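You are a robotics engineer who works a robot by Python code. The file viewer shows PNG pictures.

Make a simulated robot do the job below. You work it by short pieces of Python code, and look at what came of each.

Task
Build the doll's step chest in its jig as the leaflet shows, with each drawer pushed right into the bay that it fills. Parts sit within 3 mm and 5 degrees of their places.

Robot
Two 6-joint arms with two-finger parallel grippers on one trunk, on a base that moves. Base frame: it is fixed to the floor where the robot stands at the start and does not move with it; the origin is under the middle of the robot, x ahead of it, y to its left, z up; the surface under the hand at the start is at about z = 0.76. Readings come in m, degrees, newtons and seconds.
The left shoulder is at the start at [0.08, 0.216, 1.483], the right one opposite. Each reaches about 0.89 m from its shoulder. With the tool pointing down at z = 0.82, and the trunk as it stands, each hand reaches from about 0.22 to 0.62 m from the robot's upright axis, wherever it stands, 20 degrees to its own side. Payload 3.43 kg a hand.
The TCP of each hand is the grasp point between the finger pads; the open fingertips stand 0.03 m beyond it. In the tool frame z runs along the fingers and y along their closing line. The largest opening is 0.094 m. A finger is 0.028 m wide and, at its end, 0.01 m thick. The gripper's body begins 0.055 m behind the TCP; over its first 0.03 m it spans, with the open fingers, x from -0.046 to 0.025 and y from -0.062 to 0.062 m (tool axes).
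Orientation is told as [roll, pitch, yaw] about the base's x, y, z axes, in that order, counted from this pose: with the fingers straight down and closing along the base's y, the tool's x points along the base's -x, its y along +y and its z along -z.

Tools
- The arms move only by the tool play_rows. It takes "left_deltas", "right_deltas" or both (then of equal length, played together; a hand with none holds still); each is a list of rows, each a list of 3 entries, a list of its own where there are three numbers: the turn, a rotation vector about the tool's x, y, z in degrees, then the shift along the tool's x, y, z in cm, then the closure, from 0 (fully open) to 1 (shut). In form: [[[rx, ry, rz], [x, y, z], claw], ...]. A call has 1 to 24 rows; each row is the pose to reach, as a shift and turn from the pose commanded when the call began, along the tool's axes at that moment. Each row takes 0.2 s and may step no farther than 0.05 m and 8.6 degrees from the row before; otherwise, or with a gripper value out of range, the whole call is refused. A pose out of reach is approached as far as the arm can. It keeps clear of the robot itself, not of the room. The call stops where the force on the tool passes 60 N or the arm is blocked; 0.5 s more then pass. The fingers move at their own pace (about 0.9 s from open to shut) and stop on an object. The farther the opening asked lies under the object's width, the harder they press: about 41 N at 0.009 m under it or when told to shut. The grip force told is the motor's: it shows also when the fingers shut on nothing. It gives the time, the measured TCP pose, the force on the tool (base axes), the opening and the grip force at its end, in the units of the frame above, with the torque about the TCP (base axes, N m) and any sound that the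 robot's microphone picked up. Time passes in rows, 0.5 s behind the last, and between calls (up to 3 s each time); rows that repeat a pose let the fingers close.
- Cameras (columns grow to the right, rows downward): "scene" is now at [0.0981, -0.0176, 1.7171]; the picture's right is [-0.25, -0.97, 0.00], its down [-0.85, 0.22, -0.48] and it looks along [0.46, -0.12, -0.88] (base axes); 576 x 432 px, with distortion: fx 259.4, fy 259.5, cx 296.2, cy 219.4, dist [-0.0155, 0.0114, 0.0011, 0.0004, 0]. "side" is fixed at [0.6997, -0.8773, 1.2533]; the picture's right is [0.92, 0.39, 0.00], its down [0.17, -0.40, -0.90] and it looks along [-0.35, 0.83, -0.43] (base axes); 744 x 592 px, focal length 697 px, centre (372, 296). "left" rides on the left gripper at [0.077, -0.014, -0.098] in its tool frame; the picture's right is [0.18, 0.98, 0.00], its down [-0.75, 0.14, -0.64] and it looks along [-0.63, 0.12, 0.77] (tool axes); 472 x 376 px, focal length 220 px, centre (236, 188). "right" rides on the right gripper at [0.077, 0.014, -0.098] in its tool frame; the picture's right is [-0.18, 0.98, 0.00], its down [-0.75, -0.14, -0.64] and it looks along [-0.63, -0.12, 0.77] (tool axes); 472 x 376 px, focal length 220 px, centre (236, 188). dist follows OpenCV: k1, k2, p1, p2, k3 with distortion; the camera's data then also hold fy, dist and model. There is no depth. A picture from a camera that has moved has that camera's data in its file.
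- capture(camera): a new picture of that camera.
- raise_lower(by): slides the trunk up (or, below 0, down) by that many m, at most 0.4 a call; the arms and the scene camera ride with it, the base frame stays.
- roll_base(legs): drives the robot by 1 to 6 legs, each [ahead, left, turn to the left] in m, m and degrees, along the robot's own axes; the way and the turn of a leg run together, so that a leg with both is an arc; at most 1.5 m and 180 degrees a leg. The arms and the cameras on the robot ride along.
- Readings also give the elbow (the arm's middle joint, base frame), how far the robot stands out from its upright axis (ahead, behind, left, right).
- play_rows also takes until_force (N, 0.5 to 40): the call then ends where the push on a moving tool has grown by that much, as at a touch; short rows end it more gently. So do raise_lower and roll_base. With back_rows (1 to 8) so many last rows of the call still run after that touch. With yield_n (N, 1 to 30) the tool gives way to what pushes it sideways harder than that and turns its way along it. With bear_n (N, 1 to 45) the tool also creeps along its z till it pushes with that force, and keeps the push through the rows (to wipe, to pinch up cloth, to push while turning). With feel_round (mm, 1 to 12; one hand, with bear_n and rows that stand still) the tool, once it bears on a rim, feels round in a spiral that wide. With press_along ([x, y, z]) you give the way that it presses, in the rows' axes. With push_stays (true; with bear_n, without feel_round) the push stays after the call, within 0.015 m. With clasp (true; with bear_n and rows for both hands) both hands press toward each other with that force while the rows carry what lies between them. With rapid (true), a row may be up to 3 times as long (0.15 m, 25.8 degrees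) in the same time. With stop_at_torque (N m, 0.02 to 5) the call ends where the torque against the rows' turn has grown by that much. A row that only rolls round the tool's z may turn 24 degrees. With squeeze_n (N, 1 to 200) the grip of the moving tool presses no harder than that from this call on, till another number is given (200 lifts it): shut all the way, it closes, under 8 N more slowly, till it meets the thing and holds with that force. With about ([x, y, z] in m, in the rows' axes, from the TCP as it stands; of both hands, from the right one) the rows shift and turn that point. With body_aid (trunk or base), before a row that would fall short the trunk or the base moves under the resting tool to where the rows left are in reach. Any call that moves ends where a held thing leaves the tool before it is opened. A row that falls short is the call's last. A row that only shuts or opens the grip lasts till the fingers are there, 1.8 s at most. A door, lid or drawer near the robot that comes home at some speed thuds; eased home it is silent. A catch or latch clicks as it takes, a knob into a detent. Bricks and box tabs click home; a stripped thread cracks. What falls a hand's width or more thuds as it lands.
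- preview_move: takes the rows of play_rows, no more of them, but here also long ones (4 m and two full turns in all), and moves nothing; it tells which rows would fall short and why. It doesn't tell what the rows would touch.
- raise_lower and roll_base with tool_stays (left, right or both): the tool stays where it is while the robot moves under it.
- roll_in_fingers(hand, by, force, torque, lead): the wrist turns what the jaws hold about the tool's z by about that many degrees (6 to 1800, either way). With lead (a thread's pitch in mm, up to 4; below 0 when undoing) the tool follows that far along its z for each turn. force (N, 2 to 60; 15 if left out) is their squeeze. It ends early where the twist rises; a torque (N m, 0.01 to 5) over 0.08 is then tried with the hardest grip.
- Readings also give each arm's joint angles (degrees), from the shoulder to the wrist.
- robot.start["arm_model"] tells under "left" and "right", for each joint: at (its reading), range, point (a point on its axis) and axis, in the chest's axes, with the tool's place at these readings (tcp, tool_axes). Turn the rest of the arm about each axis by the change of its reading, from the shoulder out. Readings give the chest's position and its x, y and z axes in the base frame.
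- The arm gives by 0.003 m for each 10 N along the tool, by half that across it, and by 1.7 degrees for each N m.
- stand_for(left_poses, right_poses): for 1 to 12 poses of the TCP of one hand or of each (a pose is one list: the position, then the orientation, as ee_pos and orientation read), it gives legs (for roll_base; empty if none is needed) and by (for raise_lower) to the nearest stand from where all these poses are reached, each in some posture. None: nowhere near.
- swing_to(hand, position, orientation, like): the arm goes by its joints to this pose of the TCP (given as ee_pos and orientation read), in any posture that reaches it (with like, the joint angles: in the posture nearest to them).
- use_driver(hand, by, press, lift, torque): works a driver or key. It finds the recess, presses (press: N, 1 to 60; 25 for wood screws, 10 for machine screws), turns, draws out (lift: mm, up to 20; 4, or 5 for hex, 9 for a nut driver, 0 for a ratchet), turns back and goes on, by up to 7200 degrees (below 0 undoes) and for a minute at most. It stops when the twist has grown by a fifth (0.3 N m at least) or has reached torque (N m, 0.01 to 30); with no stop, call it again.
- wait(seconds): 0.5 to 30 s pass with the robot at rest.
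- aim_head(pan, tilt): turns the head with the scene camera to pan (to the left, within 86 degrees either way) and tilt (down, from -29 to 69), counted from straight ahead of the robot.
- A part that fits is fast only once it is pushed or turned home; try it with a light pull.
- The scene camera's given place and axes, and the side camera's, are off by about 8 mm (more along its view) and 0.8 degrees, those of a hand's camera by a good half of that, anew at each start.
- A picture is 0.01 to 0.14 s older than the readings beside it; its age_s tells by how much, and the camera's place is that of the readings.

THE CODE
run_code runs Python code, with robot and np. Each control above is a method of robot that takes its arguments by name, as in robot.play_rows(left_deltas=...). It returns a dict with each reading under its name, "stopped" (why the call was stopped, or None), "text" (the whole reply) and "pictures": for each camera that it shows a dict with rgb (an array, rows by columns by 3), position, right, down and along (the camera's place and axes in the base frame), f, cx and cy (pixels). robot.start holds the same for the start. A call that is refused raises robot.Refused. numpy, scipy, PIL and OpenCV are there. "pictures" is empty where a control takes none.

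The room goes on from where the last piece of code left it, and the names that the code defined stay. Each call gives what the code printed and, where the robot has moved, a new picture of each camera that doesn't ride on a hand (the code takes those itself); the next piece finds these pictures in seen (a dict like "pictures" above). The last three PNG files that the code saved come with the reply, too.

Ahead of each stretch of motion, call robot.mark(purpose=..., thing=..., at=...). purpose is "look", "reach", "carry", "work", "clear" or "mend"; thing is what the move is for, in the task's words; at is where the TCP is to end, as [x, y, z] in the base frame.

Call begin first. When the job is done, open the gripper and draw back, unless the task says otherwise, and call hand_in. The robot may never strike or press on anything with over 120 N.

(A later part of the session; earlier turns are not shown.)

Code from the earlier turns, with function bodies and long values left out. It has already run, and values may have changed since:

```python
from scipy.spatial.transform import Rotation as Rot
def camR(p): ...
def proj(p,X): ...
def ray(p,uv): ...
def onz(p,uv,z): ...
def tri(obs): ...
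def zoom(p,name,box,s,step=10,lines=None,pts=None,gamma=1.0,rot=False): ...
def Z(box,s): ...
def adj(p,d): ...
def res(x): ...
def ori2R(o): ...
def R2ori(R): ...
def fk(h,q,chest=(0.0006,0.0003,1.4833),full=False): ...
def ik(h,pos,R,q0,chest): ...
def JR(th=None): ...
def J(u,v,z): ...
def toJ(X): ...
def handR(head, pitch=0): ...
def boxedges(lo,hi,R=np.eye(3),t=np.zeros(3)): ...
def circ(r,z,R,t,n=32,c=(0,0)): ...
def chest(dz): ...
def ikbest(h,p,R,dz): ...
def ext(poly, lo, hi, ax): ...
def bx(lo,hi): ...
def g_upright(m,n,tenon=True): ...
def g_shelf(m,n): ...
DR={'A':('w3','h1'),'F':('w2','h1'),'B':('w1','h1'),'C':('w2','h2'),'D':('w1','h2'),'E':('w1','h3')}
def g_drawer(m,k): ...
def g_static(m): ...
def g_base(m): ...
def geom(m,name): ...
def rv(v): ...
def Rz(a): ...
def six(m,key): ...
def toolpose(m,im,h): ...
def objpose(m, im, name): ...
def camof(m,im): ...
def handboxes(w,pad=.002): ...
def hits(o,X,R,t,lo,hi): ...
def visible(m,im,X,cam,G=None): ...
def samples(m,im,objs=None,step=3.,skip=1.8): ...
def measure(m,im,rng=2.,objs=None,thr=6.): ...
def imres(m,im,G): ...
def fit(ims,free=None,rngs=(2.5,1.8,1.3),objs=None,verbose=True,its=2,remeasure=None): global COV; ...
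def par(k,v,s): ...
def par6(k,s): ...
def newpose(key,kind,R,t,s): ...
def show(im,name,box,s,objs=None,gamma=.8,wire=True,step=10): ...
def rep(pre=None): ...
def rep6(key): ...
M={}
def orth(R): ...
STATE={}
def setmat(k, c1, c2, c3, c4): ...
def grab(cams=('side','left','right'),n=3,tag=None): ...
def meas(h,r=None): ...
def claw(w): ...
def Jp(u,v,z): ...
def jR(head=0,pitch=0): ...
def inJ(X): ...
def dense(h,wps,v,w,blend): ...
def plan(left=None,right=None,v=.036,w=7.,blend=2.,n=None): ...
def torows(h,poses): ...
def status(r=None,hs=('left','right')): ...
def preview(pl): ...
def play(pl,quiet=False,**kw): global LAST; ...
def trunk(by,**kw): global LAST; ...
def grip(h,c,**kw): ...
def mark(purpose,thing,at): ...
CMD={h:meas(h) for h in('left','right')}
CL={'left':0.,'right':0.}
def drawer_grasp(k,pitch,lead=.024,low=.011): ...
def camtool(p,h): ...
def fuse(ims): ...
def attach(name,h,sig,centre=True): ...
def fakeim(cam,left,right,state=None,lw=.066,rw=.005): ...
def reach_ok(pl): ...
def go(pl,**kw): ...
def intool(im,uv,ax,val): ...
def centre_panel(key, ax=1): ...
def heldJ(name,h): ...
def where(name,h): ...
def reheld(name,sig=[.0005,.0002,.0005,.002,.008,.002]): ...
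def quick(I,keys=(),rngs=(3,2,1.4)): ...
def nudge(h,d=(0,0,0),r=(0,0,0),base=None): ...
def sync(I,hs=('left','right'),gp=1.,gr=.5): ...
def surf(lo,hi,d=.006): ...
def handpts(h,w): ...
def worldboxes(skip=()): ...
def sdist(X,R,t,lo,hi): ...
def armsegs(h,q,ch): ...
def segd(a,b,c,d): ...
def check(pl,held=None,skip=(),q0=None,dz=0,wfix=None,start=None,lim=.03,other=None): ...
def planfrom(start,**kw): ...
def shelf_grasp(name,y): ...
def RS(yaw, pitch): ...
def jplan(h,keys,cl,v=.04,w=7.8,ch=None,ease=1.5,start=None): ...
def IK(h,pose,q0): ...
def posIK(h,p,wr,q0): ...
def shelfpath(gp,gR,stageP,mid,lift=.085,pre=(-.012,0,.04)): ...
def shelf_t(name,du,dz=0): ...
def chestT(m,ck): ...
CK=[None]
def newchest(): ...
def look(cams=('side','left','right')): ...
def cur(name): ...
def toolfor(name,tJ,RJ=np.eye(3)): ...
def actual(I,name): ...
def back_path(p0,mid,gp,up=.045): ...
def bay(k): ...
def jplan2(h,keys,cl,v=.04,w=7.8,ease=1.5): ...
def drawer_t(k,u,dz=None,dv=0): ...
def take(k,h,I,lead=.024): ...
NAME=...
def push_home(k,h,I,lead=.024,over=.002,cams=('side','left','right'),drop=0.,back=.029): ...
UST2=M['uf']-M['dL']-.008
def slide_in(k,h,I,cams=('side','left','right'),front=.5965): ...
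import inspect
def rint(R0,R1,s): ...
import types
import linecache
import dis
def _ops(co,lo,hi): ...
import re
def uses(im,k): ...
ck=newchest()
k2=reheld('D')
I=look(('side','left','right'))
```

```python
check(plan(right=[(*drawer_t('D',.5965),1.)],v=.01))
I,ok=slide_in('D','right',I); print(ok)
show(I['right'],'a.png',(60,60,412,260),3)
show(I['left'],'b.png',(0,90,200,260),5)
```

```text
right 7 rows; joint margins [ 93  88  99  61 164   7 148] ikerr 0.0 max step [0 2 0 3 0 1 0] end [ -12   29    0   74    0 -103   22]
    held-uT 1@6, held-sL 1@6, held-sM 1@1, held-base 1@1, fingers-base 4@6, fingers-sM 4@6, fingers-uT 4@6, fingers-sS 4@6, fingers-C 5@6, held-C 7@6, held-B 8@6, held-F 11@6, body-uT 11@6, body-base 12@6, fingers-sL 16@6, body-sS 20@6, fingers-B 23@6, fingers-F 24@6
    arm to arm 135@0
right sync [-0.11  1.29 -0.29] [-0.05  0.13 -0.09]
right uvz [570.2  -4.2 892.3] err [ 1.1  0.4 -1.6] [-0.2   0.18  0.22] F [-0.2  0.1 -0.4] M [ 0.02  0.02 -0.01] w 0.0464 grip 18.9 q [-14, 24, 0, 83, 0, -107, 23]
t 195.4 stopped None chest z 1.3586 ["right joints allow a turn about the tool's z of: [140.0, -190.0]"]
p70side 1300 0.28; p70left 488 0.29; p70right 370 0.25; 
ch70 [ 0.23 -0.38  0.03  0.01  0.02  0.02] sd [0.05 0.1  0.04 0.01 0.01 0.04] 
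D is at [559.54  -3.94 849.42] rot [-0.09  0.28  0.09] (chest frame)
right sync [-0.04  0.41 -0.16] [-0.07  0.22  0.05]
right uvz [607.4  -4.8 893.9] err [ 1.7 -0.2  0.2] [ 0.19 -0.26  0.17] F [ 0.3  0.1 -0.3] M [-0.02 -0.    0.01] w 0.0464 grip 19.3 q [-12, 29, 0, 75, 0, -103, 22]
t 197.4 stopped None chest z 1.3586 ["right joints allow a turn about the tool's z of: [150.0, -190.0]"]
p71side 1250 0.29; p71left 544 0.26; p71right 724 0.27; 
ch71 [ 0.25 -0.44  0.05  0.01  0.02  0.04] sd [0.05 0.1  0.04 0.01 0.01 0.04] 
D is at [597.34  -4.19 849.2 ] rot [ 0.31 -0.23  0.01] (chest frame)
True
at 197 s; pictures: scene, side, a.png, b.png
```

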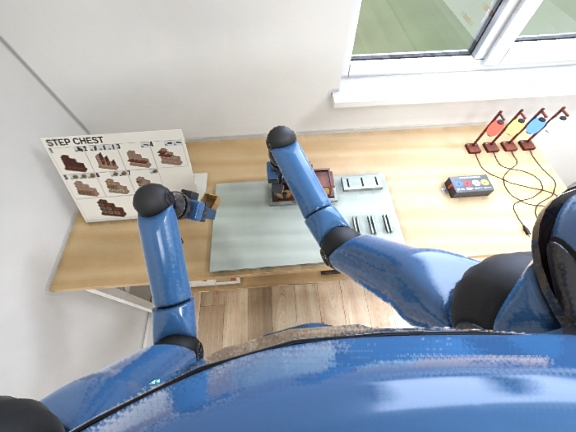

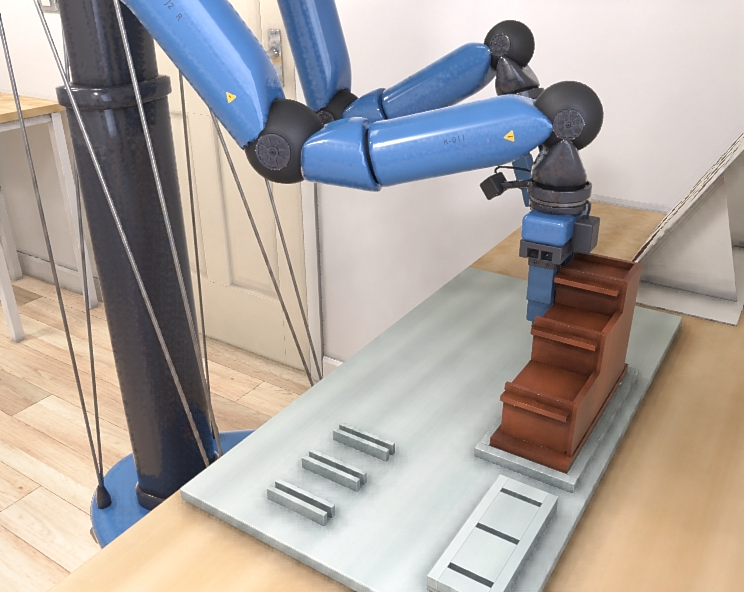

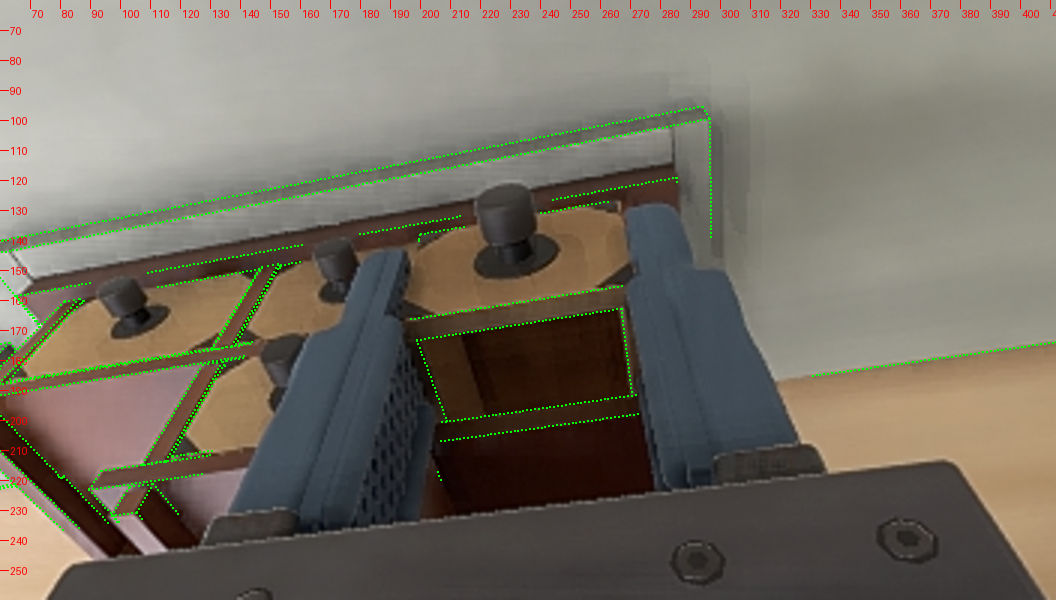

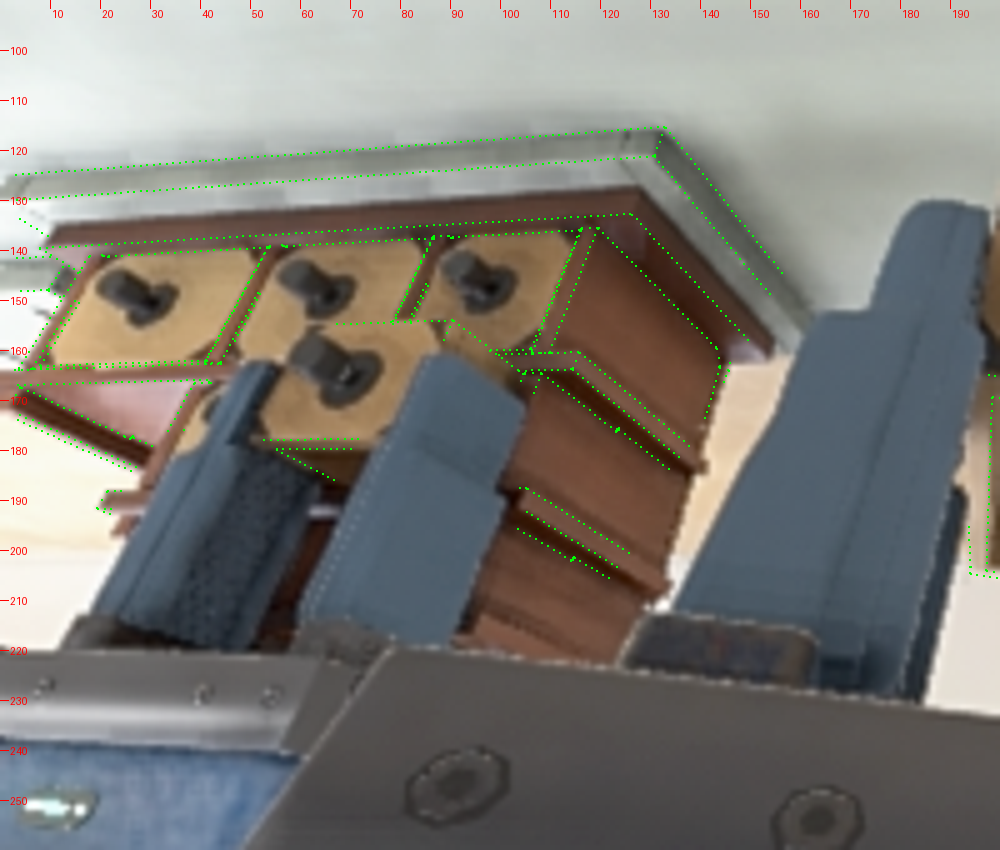

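```python
sync(I,('right',),.7,.3)
k='D'; h='right'; wD=M[DR[k][0]]; vD,flD,ceD=bay(k); RD,tD=actual(I,k)
pD,RtD=CMD[h]; RcD,tcD=chestT(M,CK[0]); vvD=tcD[1]+(RcD@[.62,vD,0])[1]
def corner_pose(uc,zc,pit):
    s_,c_=np.sin(np.radians(pit)),np.cos(np.radians(pit))
    return Jp(uc-(.03*s_+.014*c_),vvD,zc+.03*c_-.014*s_), jR(0,pit)
uc0=inJ(pD)[0]+.014; zc0=inJ(pD)[2]-.03; zc1=flD+.018; ucb=tD[0]-.0035
print(uc0,zc0,zc1,ucb,vvD, np.degrees(Rot.from_matrix(jR(0,0)@RtD.T).as_rotvec()))
rows_b=[(*corner_pose(uc0+(ucb-uc0)*a_,zc0+(zc1-zc0)*a_,25*b_),claw(wD+.010)) for a_,b_ in((.3,.15),(.65,.43),(.9,.72),(1,1))]
rows_b+=[(*corner_pose(ucb,zc1,25),claw(.021))]*2
uhome=M['ku0']-M['dL']+six(M,CK[0])[0]+.0002
rows_p=[(*corner_pose(u_,zc1,25),claw(.021)) for u_ in np.r_[np.linspace(ucb+.005,uhome-.001,6),uhome+.0015]]
_keep=STATE[k]
newpose('D1','chest',np.eye(3),[tD[0],vD,flD],[.002,.0007,.0005,.005,.01,.012]); STATE[k]='D1'
check({h:rows_b},wfix=wD+.010,skip=('D',)) if False else None
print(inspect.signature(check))
check({h:rows_b[:4]}); check({h:rows_b+rows_p},skip=('D',))
preview({h:rows_b+rows_p})
STATE[k]=_keep
```

```text
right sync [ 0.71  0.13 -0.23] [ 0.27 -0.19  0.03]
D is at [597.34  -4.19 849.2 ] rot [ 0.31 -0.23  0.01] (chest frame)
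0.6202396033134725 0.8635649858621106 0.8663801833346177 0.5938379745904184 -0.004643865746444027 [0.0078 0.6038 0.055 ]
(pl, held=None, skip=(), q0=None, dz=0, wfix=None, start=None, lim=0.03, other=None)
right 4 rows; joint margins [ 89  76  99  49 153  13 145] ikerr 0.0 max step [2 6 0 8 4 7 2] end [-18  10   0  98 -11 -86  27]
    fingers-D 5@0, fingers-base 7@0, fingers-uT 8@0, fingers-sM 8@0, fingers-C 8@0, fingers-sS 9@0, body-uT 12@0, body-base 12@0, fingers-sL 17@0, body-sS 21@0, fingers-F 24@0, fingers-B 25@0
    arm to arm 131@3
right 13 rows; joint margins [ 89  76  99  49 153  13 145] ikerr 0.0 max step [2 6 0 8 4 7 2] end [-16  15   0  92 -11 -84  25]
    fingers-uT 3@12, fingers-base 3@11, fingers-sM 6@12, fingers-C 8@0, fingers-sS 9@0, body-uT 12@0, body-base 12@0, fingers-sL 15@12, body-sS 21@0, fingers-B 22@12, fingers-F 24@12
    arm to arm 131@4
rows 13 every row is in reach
at 197 s; pictures: scene, side
```

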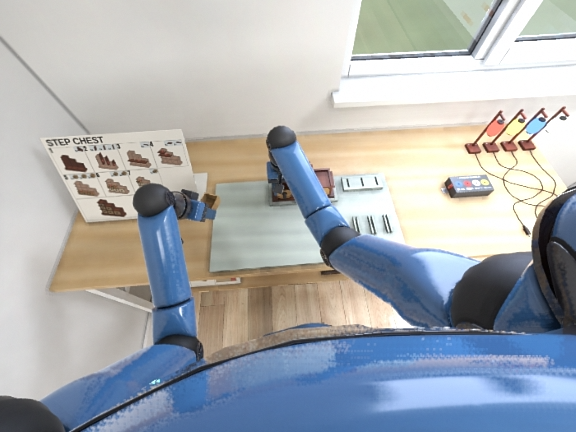

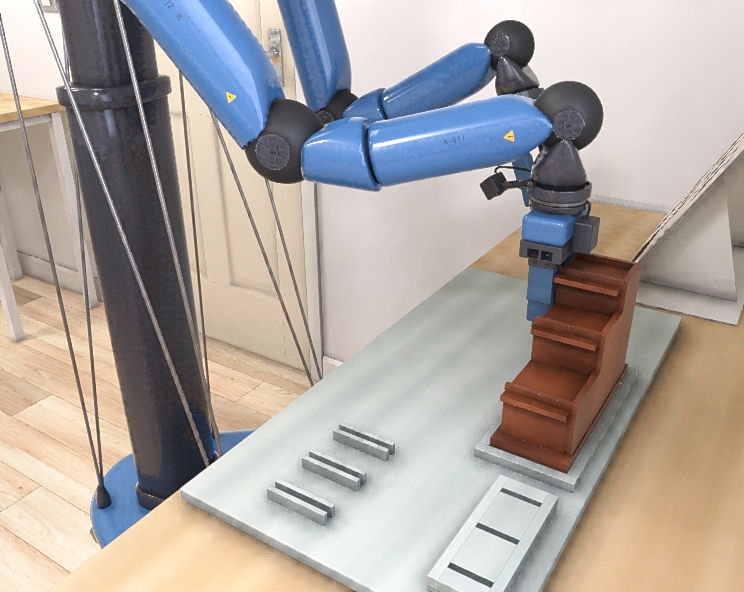

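```python
PT=20
rows_b=[(*corner_pose(uc0+(ucb-uc0)*a_,zc0+(zc1-zc0)*a_,PT*b_),claw(wD+.010)) for a_,b_ in((.3,.18),(.65,.46),(.9,.75),(1,1))]
rows_b+=[(*corner_pose(ucb,zc1,PT),claw(.021))]*2
reach_ok({h:rows_b})
mark('work',NAME['D'],corner_pose(uhome,zc1,PT)[0])
grip(h,claw(wD+.010),quiet=True)
STATE['D']='D1'
r=play({h:rows_b})
ck=newchest(); I=look(('side','left','right')); quick(I,[ck,'D1']); rep6(ck); RD,tD=actual(I,'D')
_R,_t=toolpose(M,I['right'],'right'); print(np.round(inJ(_t-CMD['right'][0])*1000,2), np.round(inJ(_t+_R@[-.014,0,.03])*1000,2))
show(I['right'],'a.png',(110,90,362,260),4)
show(I['left'],'b.png',(0,90,200,260),5)
```

```text
right uvz [570.   -4.4 890. ] err [-0.4  0.2  0.2] [-0.09 -0.    0.07] F [-0.3 -0.1 -0.8] M [-0.    0.01 -0.07] w 0.021 grip 0.0 q [-17, 13, 0, 96, -9, -91, 25]
t 201.5 stopped None chest z 1.3586 ["right joints allow a turn about the tool's z of: [140.0, -190.0]"]
p72side 1327 0.28; p72left 539 0.3; p72right 658 0.28; 
ch72 [ 0.22 -0.39  0.04  0.01  0.02  0.03] sd [0.05 0.09 0.04 0.01 0.01 0.04] 
D is at [597.2   -4.34 848.92] rot [-0.04  0.08  0.29] (chest frame)
[-0.71 -0.07  0.24] [593.13  -4.72 866.62]
at 202 s; pictures: scene, side, a.png, b.png
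```

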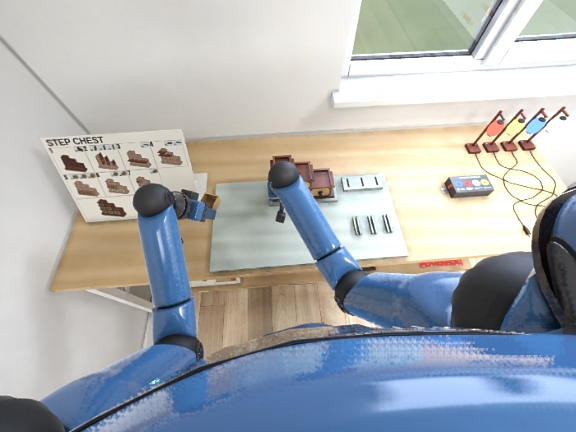

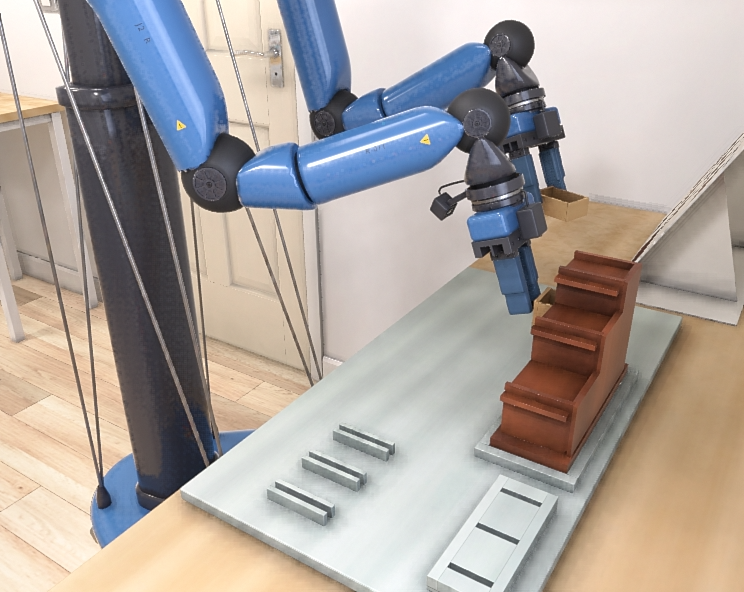

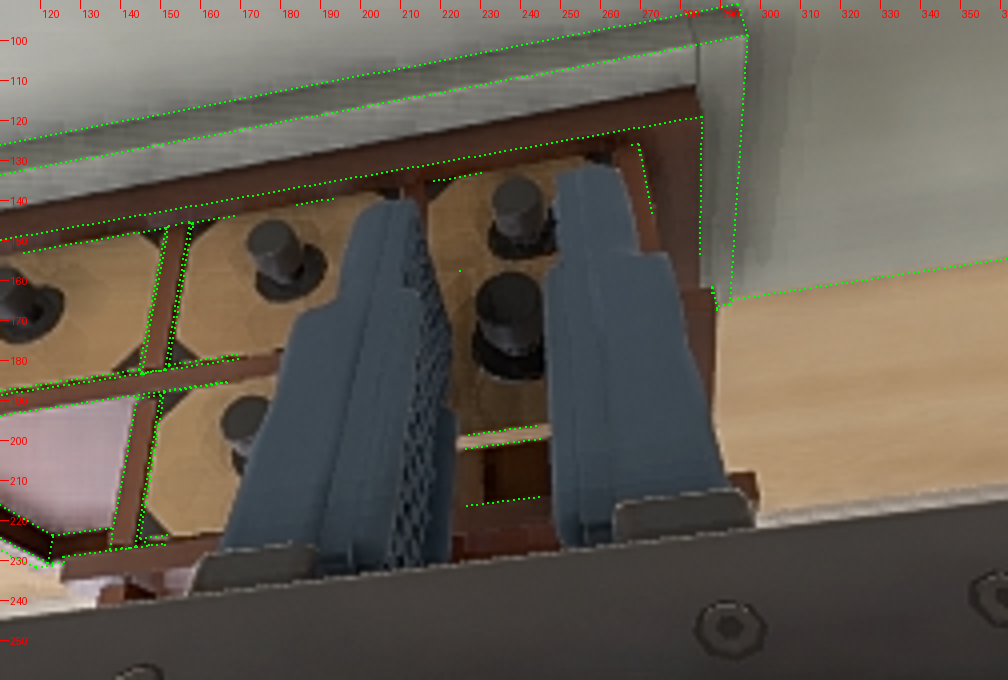

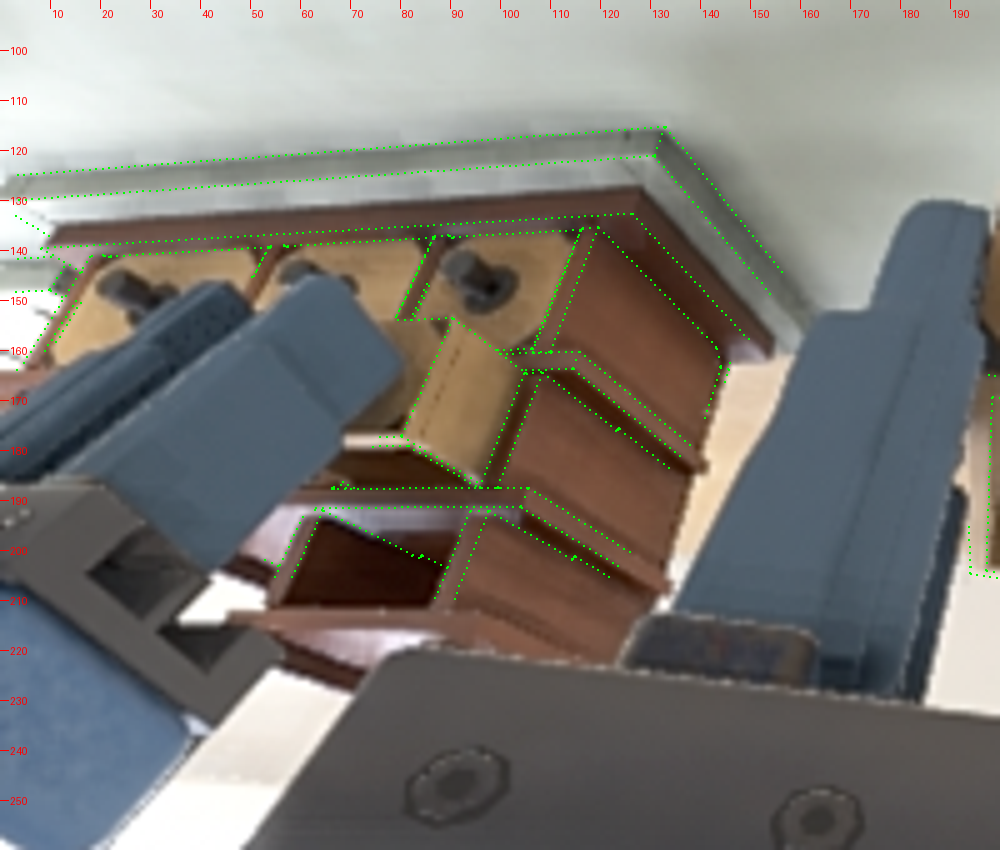

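```python
sync(I,('right',),.5,.2)
rows_p=[(*corner_pose(u_,zc1,PT),claw(.021)) for u_ in np.r_[np.linspace(ucb+.005,uhome-.001,6),uhome+.0015]]
r=play({h:rows_p},until_force=4)
newpose('D2','chest',np.eye(3),[M['ku0']-M['dL'],vD,flD],[.002,.0007,.0005,.005,.01,.012]); STATE['D']='D2'
ck=newchest(); I=look(('side','left','right')); quick(I,[ck,'D2'],rngs=(4,2.5,1.4)); rep6(ck); RD,tD=actual(I,'D')
_R,_t=toolpose(M,I['right'],'right'); print(np.round(inJ(_t-CMD['right'][0])*1000,2), np.round(inJ(_t+_R@[-.014,0,.03])*1000,2))
show(I['right'],'a.png',(110,90,362,260),4)
show(I['left'],'b.png',(0,90,200,260),5)
```

```text
right sync [-0.71 -0.07  0.24] [-0.03  0.    0.02]
right uvz [602.3  -4.2 890.7] err [-0.8  0.5  0.9] [-0.09  0.1  -0.03] F [-2.5  0.7  0. ] M [ 0.03  0.11 -0.02] w 0.021 grip 0.0 q [-15, 18, 0, 89, -8, -89, 24]
t 203.4 stopped None chest z 1.3573 ["right joints allow a turn about the tool's z of: [140.0, -190.0]"]
p73side 1284 0.36; p73left 578 0.32; p73right 835 0.36; 
ch73 [ 1.08 -0.14  0.16  0.01  0.03 -0.1 ] sd [0.05 0.09 0.04 0.01 0.01 0.04] 
D is at [625.53  -4.37 848.58] rot [-0.01  0.13  0.05] (chest frame)
[-1.04 -0.01 -0.02] [625.41  -4.7  866.32]
at 203 s; pictures: scene, side, a.png, b.png
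```

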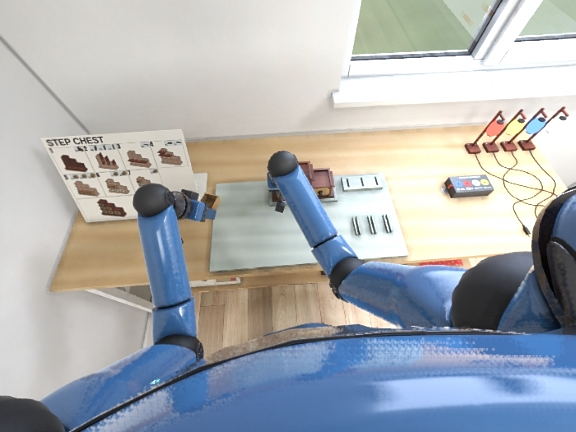

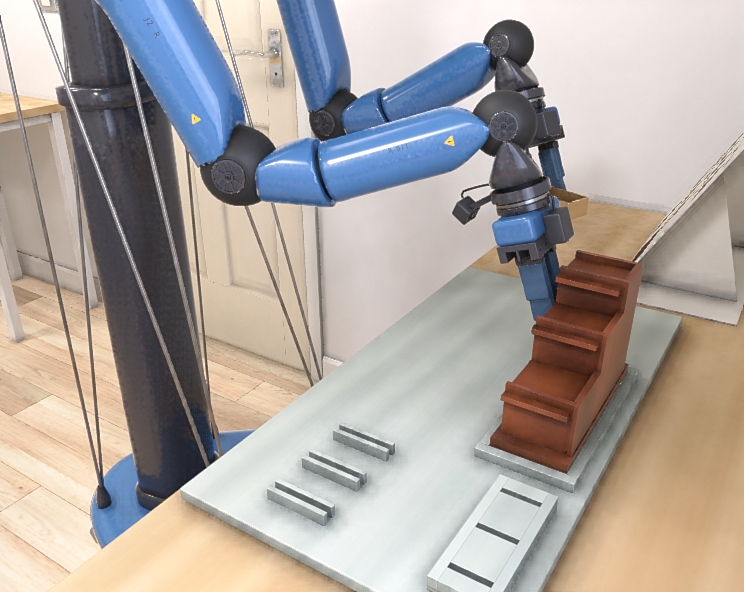

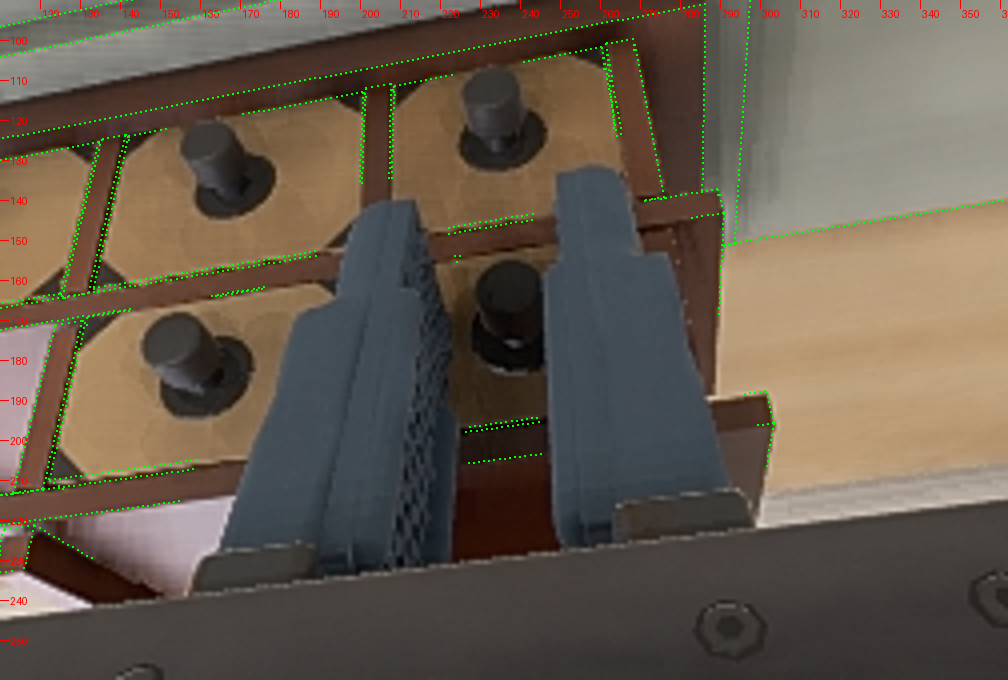

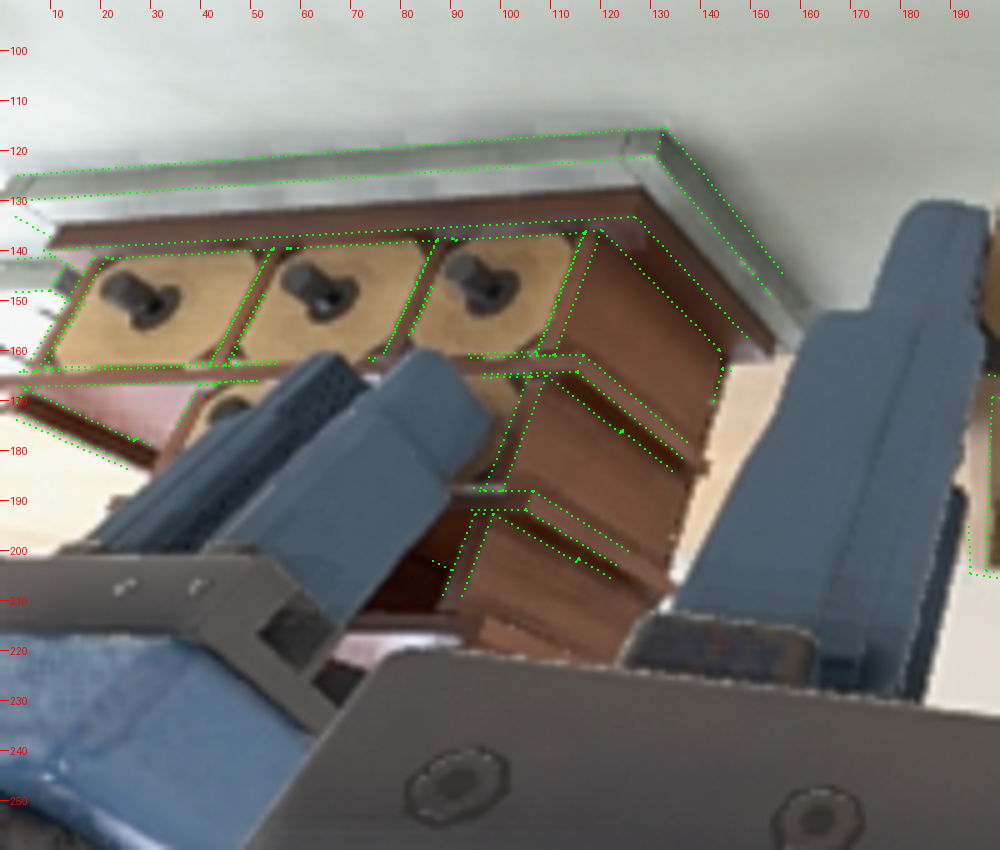

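```python
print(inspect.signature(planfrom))
_ckD=CK[0]; CK[0]='ch72'
rows_r=[(nudge('right',(-d_,0,0))[0],CMD['right'][1],claw(.021)) for d_ in (1.2,3,8,20,36,50)]
startR=dict(CMD); startR['right']=rows_r[-1][:2]
tpE,tRE=drawer_t('E',UST2); print(np.round(inJ(tpE)*1000,1))
parkR=(Jp(.50,-.27,.95),jR(22,25))
plE=planfrom(startR,right=[(Jp(.525,-.06,.905),None,claw(.05)),(*parkR,0.)],left=[(Jp(.50,.17,.945),None,1.,.018),(Jp(.52,.03,.932),tRE,1.),(tpE,tRE,1.,.02)],v=.036)
check({'right':rows_r},skip=('D',))
check(plE,start=startR)
for a_,b_ in zip(plE['left'],plE['right']): print(np.round(inJ(a_[0])*1000),np.round(inJ(b_[0])*1000),round(b_[2],2))
```

```text
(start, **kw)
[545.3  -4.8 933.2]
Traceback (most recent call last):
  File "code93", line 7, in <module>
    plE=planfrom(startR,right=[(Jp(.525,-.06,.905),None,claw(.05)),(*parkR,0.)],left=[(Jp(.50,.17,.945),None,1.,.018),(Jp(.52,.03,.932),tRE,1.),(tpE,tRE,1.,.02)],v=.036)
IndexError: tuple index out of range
at 203 s; pictures: none, as the robot has not moved
```

```python
_ops(planfrom.__code__,0,999)
print({h_:np.round(inJ(CMD[h_][0])*1000,2) for h_ in CMD},CL, np.round(inJ(rows_p[-1][0])*1000,2))
print('---'); 
_o={}
for ins in dis.get_instructions(check.__code__):
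    if 'start' in ins.argrepr: _o[ins.positions.lineno]=1
for ln in _o: _ops(check.__code__,ln,ln)
```

```text
66 RESUME
67 dict + NULL | CMD | CALL | dict + NULL | CL | CALL | BUILD_TUPLE | STORE_FAST:sv
68 start | items + NULL|self | CALL | GET_ITER | FOR_ITER:to L2 | UNPACK_SEQUENCE | STORE_FAST_STORE_FAST:h, s | s | None | 2 | BINARY_SLICE | CMD | h | STORE_SUBSCR | s | 2 | BINARY_SUBSCR | CL | h | STORE_SUBSCR | JUMP_BACKWARD:to L1
69 plan + NULL | () | BUILD_MAP | kw | DICT_MERGE | CALL_FUNCTION_EX
70 CMD | update + NULL|self | sv | 0 | BINARY_SUBSCR | CALL | CL | update + NULL|self | sv | 1 | BINARY_SUBSCR | CALL | RETURN_VALUE | CMD | update + NULL|self | sv | 0 | BINARY_SUBSCR | CALL | CL | update + NULL|self | sv | 1 | BINARY_SUBSCR | CALL
{'left': array([500., 240., 950.]), 'right': array([603.08,  -4.64, 889.78])} {'left': 1.0, 'right': 0.776595744680851} [603.08  -4.64 889.78]
---
35 np | array + NULL|self | q0 | POP_JUMP_IF_TRUE:to L2 | BUILD_MAP | get + NULL|self | h | LAST | h | '_joint angles' | BINARY_OP:+ | BINARY_SUBSCR | CALL | float | CALL | STORE_FAST:q | np | array + NULL|self | AM | h | BINARY_SUBSCR | 'range' | BINARY_SUBSCR | CALL | STORE_FAST:rg | BUILD_MAP | STORE_FAST:res | BUILD_LIST | STORE_FAST:qs | start | POP_JUMP_IF_TRUE:to L3 | BUILD_MAP | get + NULL|self | h | BUILD_LIST | CMD | h | BINARY_SUBSCR | LIST_EXTEND | CL | h | BINARY_SUBSCR | LIST_APPEND | CALL_INTRINSIC_1:INTRINSIC_LIST_TO_TUPLE | CALL | STORE_FAST:prev
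at 203 s; pictures: none, as the robot has not moved
```

```python
startR={'right':rows_r[-1]}
plE=planfrom(startR,right=[(Jp(.525,-.06,.905),None,claw(.05)),(*parkR,0.)],left=[(Jp(.50,.17,.945),None,1.,.018),(Jp(.52,.03,.932),tRE,1.),(tpE,tRE,1.,.02)],v=.036)
check({'right':rows_r},skip=('D',))
check(plE,start=startR)
for a_,b_ in zip(plE['left'],plE['right']): print(np.round(inJ(a_[0])*1000),np.round(inJ(b_[0])*1000),round(b_[2],2))
```

```text
right 6 rows; joint margins [ 89  77  99  48 155  23 146] ikerr 0.0 max step [1 2 0 3 0 1 1] end [-18  11   0  99  -9 -92  26]
    fingers-uT 3@0, fingers-base 3@0, fingers-sM 5@0, fingers-C 10@0, fingers-sL 16@0, fingers-sS 17@0, body-uT 21@0, body-base 21@0, fingers-B 23@0, fingers-F 25@0, body-sS 27@0
    arm to arm 133@5
left 13 rows; joint margins [ 68  74  99  34 152  17 145] ikerr 0.0 max step [6 3 0 4 4 1 9] end [-39  22   0  90 -12 -89  27]
    held-uT 8@12, held-base 8@12, held-sS 8@12, held-sM 8@12, held-D 13@12, held-C 14@12
right 13 rows; joint margins [ 78  64  99  24 148  12 138] ikerr 0.0 max step [6 3 0 4 3 2 7] end [  29    0    0  123   16 -103  -34]
    
    arm to arm 132@0
[500. 236. 950.] [551.  -9. 891.] 0.75
[500. 225. 949.] [544. -22. 895.] 0.68
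[500. 208. 948.] [534. -44. 900.] 0.56
[500. 191. 947.] [526. -69. 907.] 0.46
[501. 172. 945.] [521. -94. 912.] 0.39
[504. 146. 943.] [ 518. -121.  918.] 0.33
[508. 114. 940.] [ 515. -147.  924.] 0.27
[513.  81. 937.] [ 512. -173.  929.] 0.22
[518.  49. 934.] [ 508. -200.  935.] 0.16
[525.  25. 933.] [ 505. -226.  941.] 0.1
[535.   9. 933.] [ 502. -250.  946.] 0.04
[543.  -1. 933.] [ 501. -265.  949.] 0.01
[545.  -5. 933.] [ 500. -270.  950.] 0.0
at 203 s; pictures: none, as the robot has not moved
```

```python
mark('clear',NAME['D'],rows_r[-1][0])
r=go({'right':rows_r})
ck=newchest(); 
for k_ in 'CD':
    v_,f_,c_=bay(k_); newpose(k_+'3','chest',np.eye(3),[M['ku0']-M['dL'],v_,f_],[.002,.0007,.0005,.005,.01,.012]); STATE[k_]=k_+'3'
I=look(('side','left','right')); quick(I,[ck,'C3','D3'],rngs=(4,2.5,1.4)); rep6(ck); actual(I,'D'); actual(I,'C')
show(I['right'],'a.png',(110,110,342,260),4)
show(I['left'],'b.png',(0,90,200,260),5)
```

```text
right uvz [552.2  -5.2 889.7] err [-0.9 -0.6 -0.1] [-0.09 -0.1  -0.03] F [ 0.4  0.8 -0.3] M [ 0.01 -0.02 -0.01] w 0.021 grip 0.0 q [-18, 11, 0, 99, -9, -92, 26]
t 205.1 stopped None chest z 1.3595 ["right joints allow a turn about the tool's z of: [140.0, -190.0]"]
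p74side 1303 0.27; p74left 547 0.28; p74right 567 0.26; 
ch74 [ 0.27 -0.39  0.04  0.01  0.02 -0.01] sd [0.05 0.09 0.04 0.01 0.01 0.04] 
D is at [624.94  -4.51 848.68] rot [-0.01  0.    0.01] (chest frame)
C is at [624.24 -63.29 848.4 ] rot [0.01 0.02 0.02] (chest frame)
at 205 s; pictures: scene, side, a.png, b.png
```

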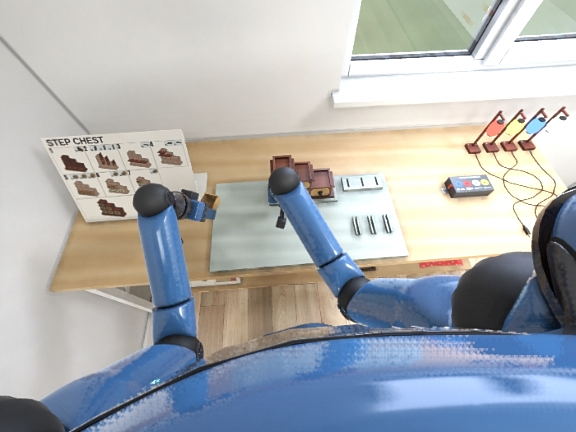

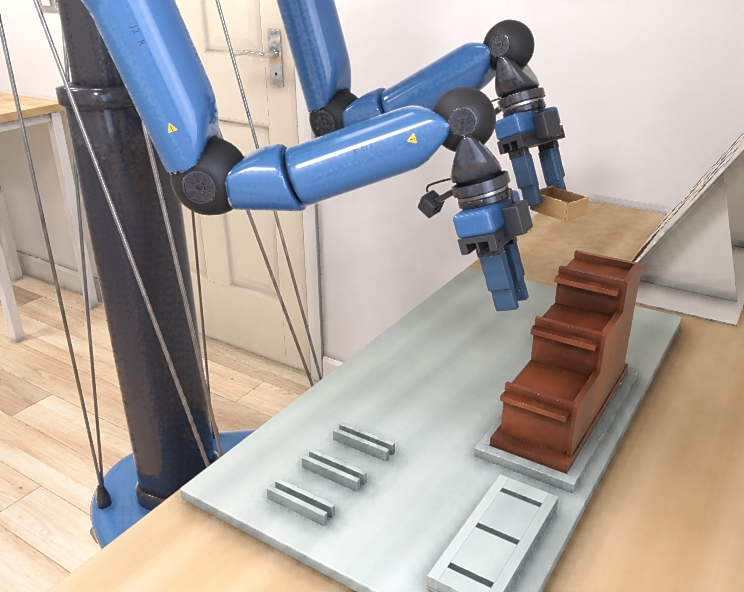

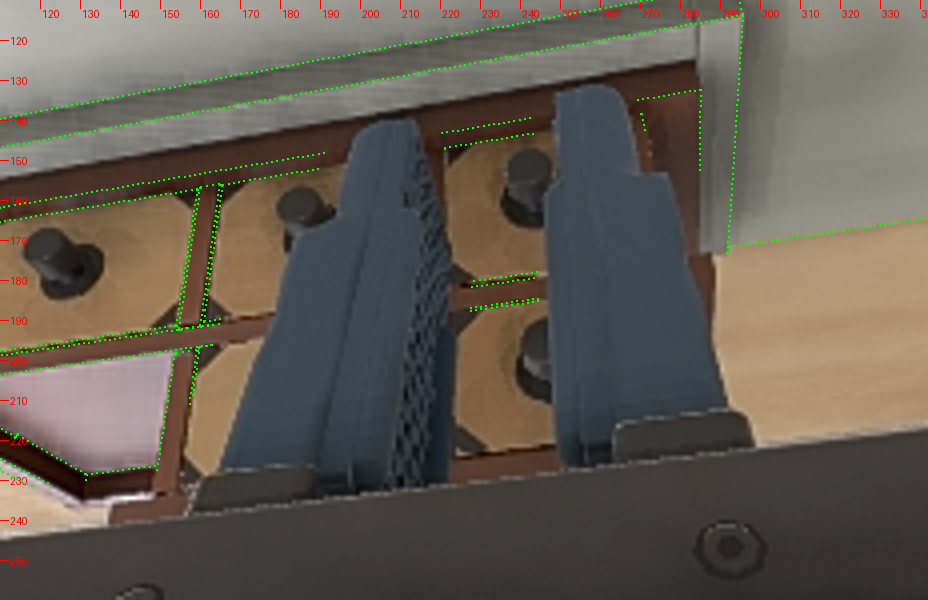

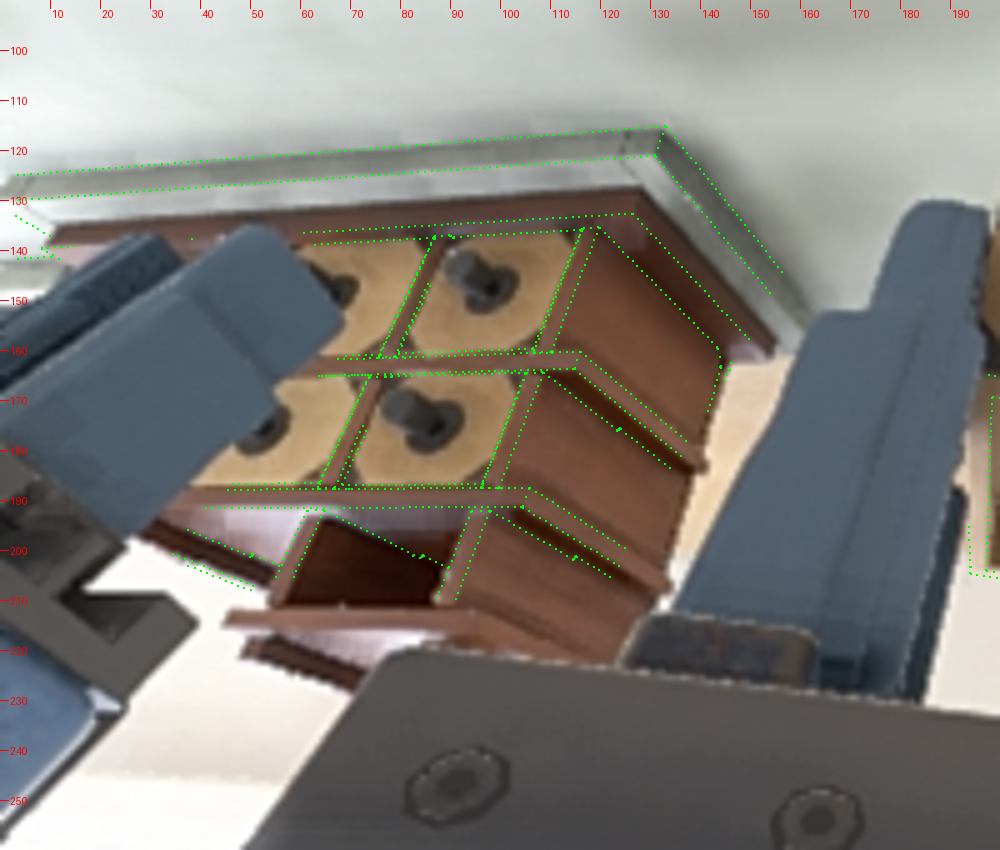

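```python
tpE,tRE=drawer_t('E',UST2)
plE=plan(right=[(Jp(.525,-.06,.905),None,claw(.05)),(*parkR,0.)],left=[(Jp(.50,.17,.945),None,1.,.018),(Jp(.52,.03,.932),tRE,1.),(tpE,tRE,1.,.02)],v=.036)
check(plE)
mark('carry',NAME['E'],drawer_t('E',.5965)[0])
r=go(plE)
ck=newchest(); k2=reheld('E'); I=look(('side','left','right')); quick(I,[ck,k2]); rep6(ck); rep6(k2); actual(I,'E'); print(np.round(np.array(bay('E'))*1000,2))
show(I['left'],'a.png',(110,90,362,260),4)
show(I['right'],'b.png',(272,90,472,260),5)
show(I['side'],'c.png',(460,180,680,400),4)
```

```text
left 13 rows; joint margins [ 68  73  99  34 152  17 145] ikerr 0.0 max step [6 3 0 4 4 1 9] end [-39  21   0  90 -12 -89  27]
    held-base 8@12, held-uT 8@12, held-sS 8@12, held-sM 8@12, held-D 12@12, held-C 14@12
right 13 rows; joint margins [ 79  64  99  24 148  13 138] ikerr 0.0 max step [6 3 0 4 3 2 7] end [  28   -1    0  123   16 -102  -34]
    
    arm to arm 132@0
left uvz [546.3  -4.3 932.7] err [ 1.   0.4 -0.5] [-0.15 -0.16  0.22] F [-1.1  0.1 -0.5] M [ 0.02  0.03 -0.02] w 0.0465 grip 19.1 q [-39, 21, 0, 90, -12, -89, 27]
right uvz [ 500.2 -269.9  951.8] err [0.2 0.1 1.8] [ 0.05  0.13 -0.26] F [-0.8  0.7 -0.4] M [-0.01  0.03  0.  ] w 0.0926 grip 0.1 q [28, 0, 0, 123, 16, -103, -34]
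t 208.2 stopped None chest z 1.3595 ["left joints allow a turn about the tool's z of: [190.0, -140.0]", "right joints allow a turn about the tool's z of: [200.0, -130.0]"]
p75side 1307 0.27; p75left 927 0.29; p75right 575 0.27; 
ch75 [ 0.27 -0.4   0.06  0.01  0.02  0.  ] sd [0.05 0.08 0.04 0.01 0.01 0.04] 
Eh75 [ 0.21 -0.04 -0.2   0.02  0.09 -0.03] sd [0.13 0.1  0.17 0.11 0.18 0.1 ] ('at', array([15.64, -0.05, 36.31]))
E is at [547.08  -4.55 893.25] rot [-0.21  0.08  0.1 ] (chest frame)
[ -4.31 892.42 922.6 ]
at 208 s; pictures: scene, side, a.png, b.png, c.png
```

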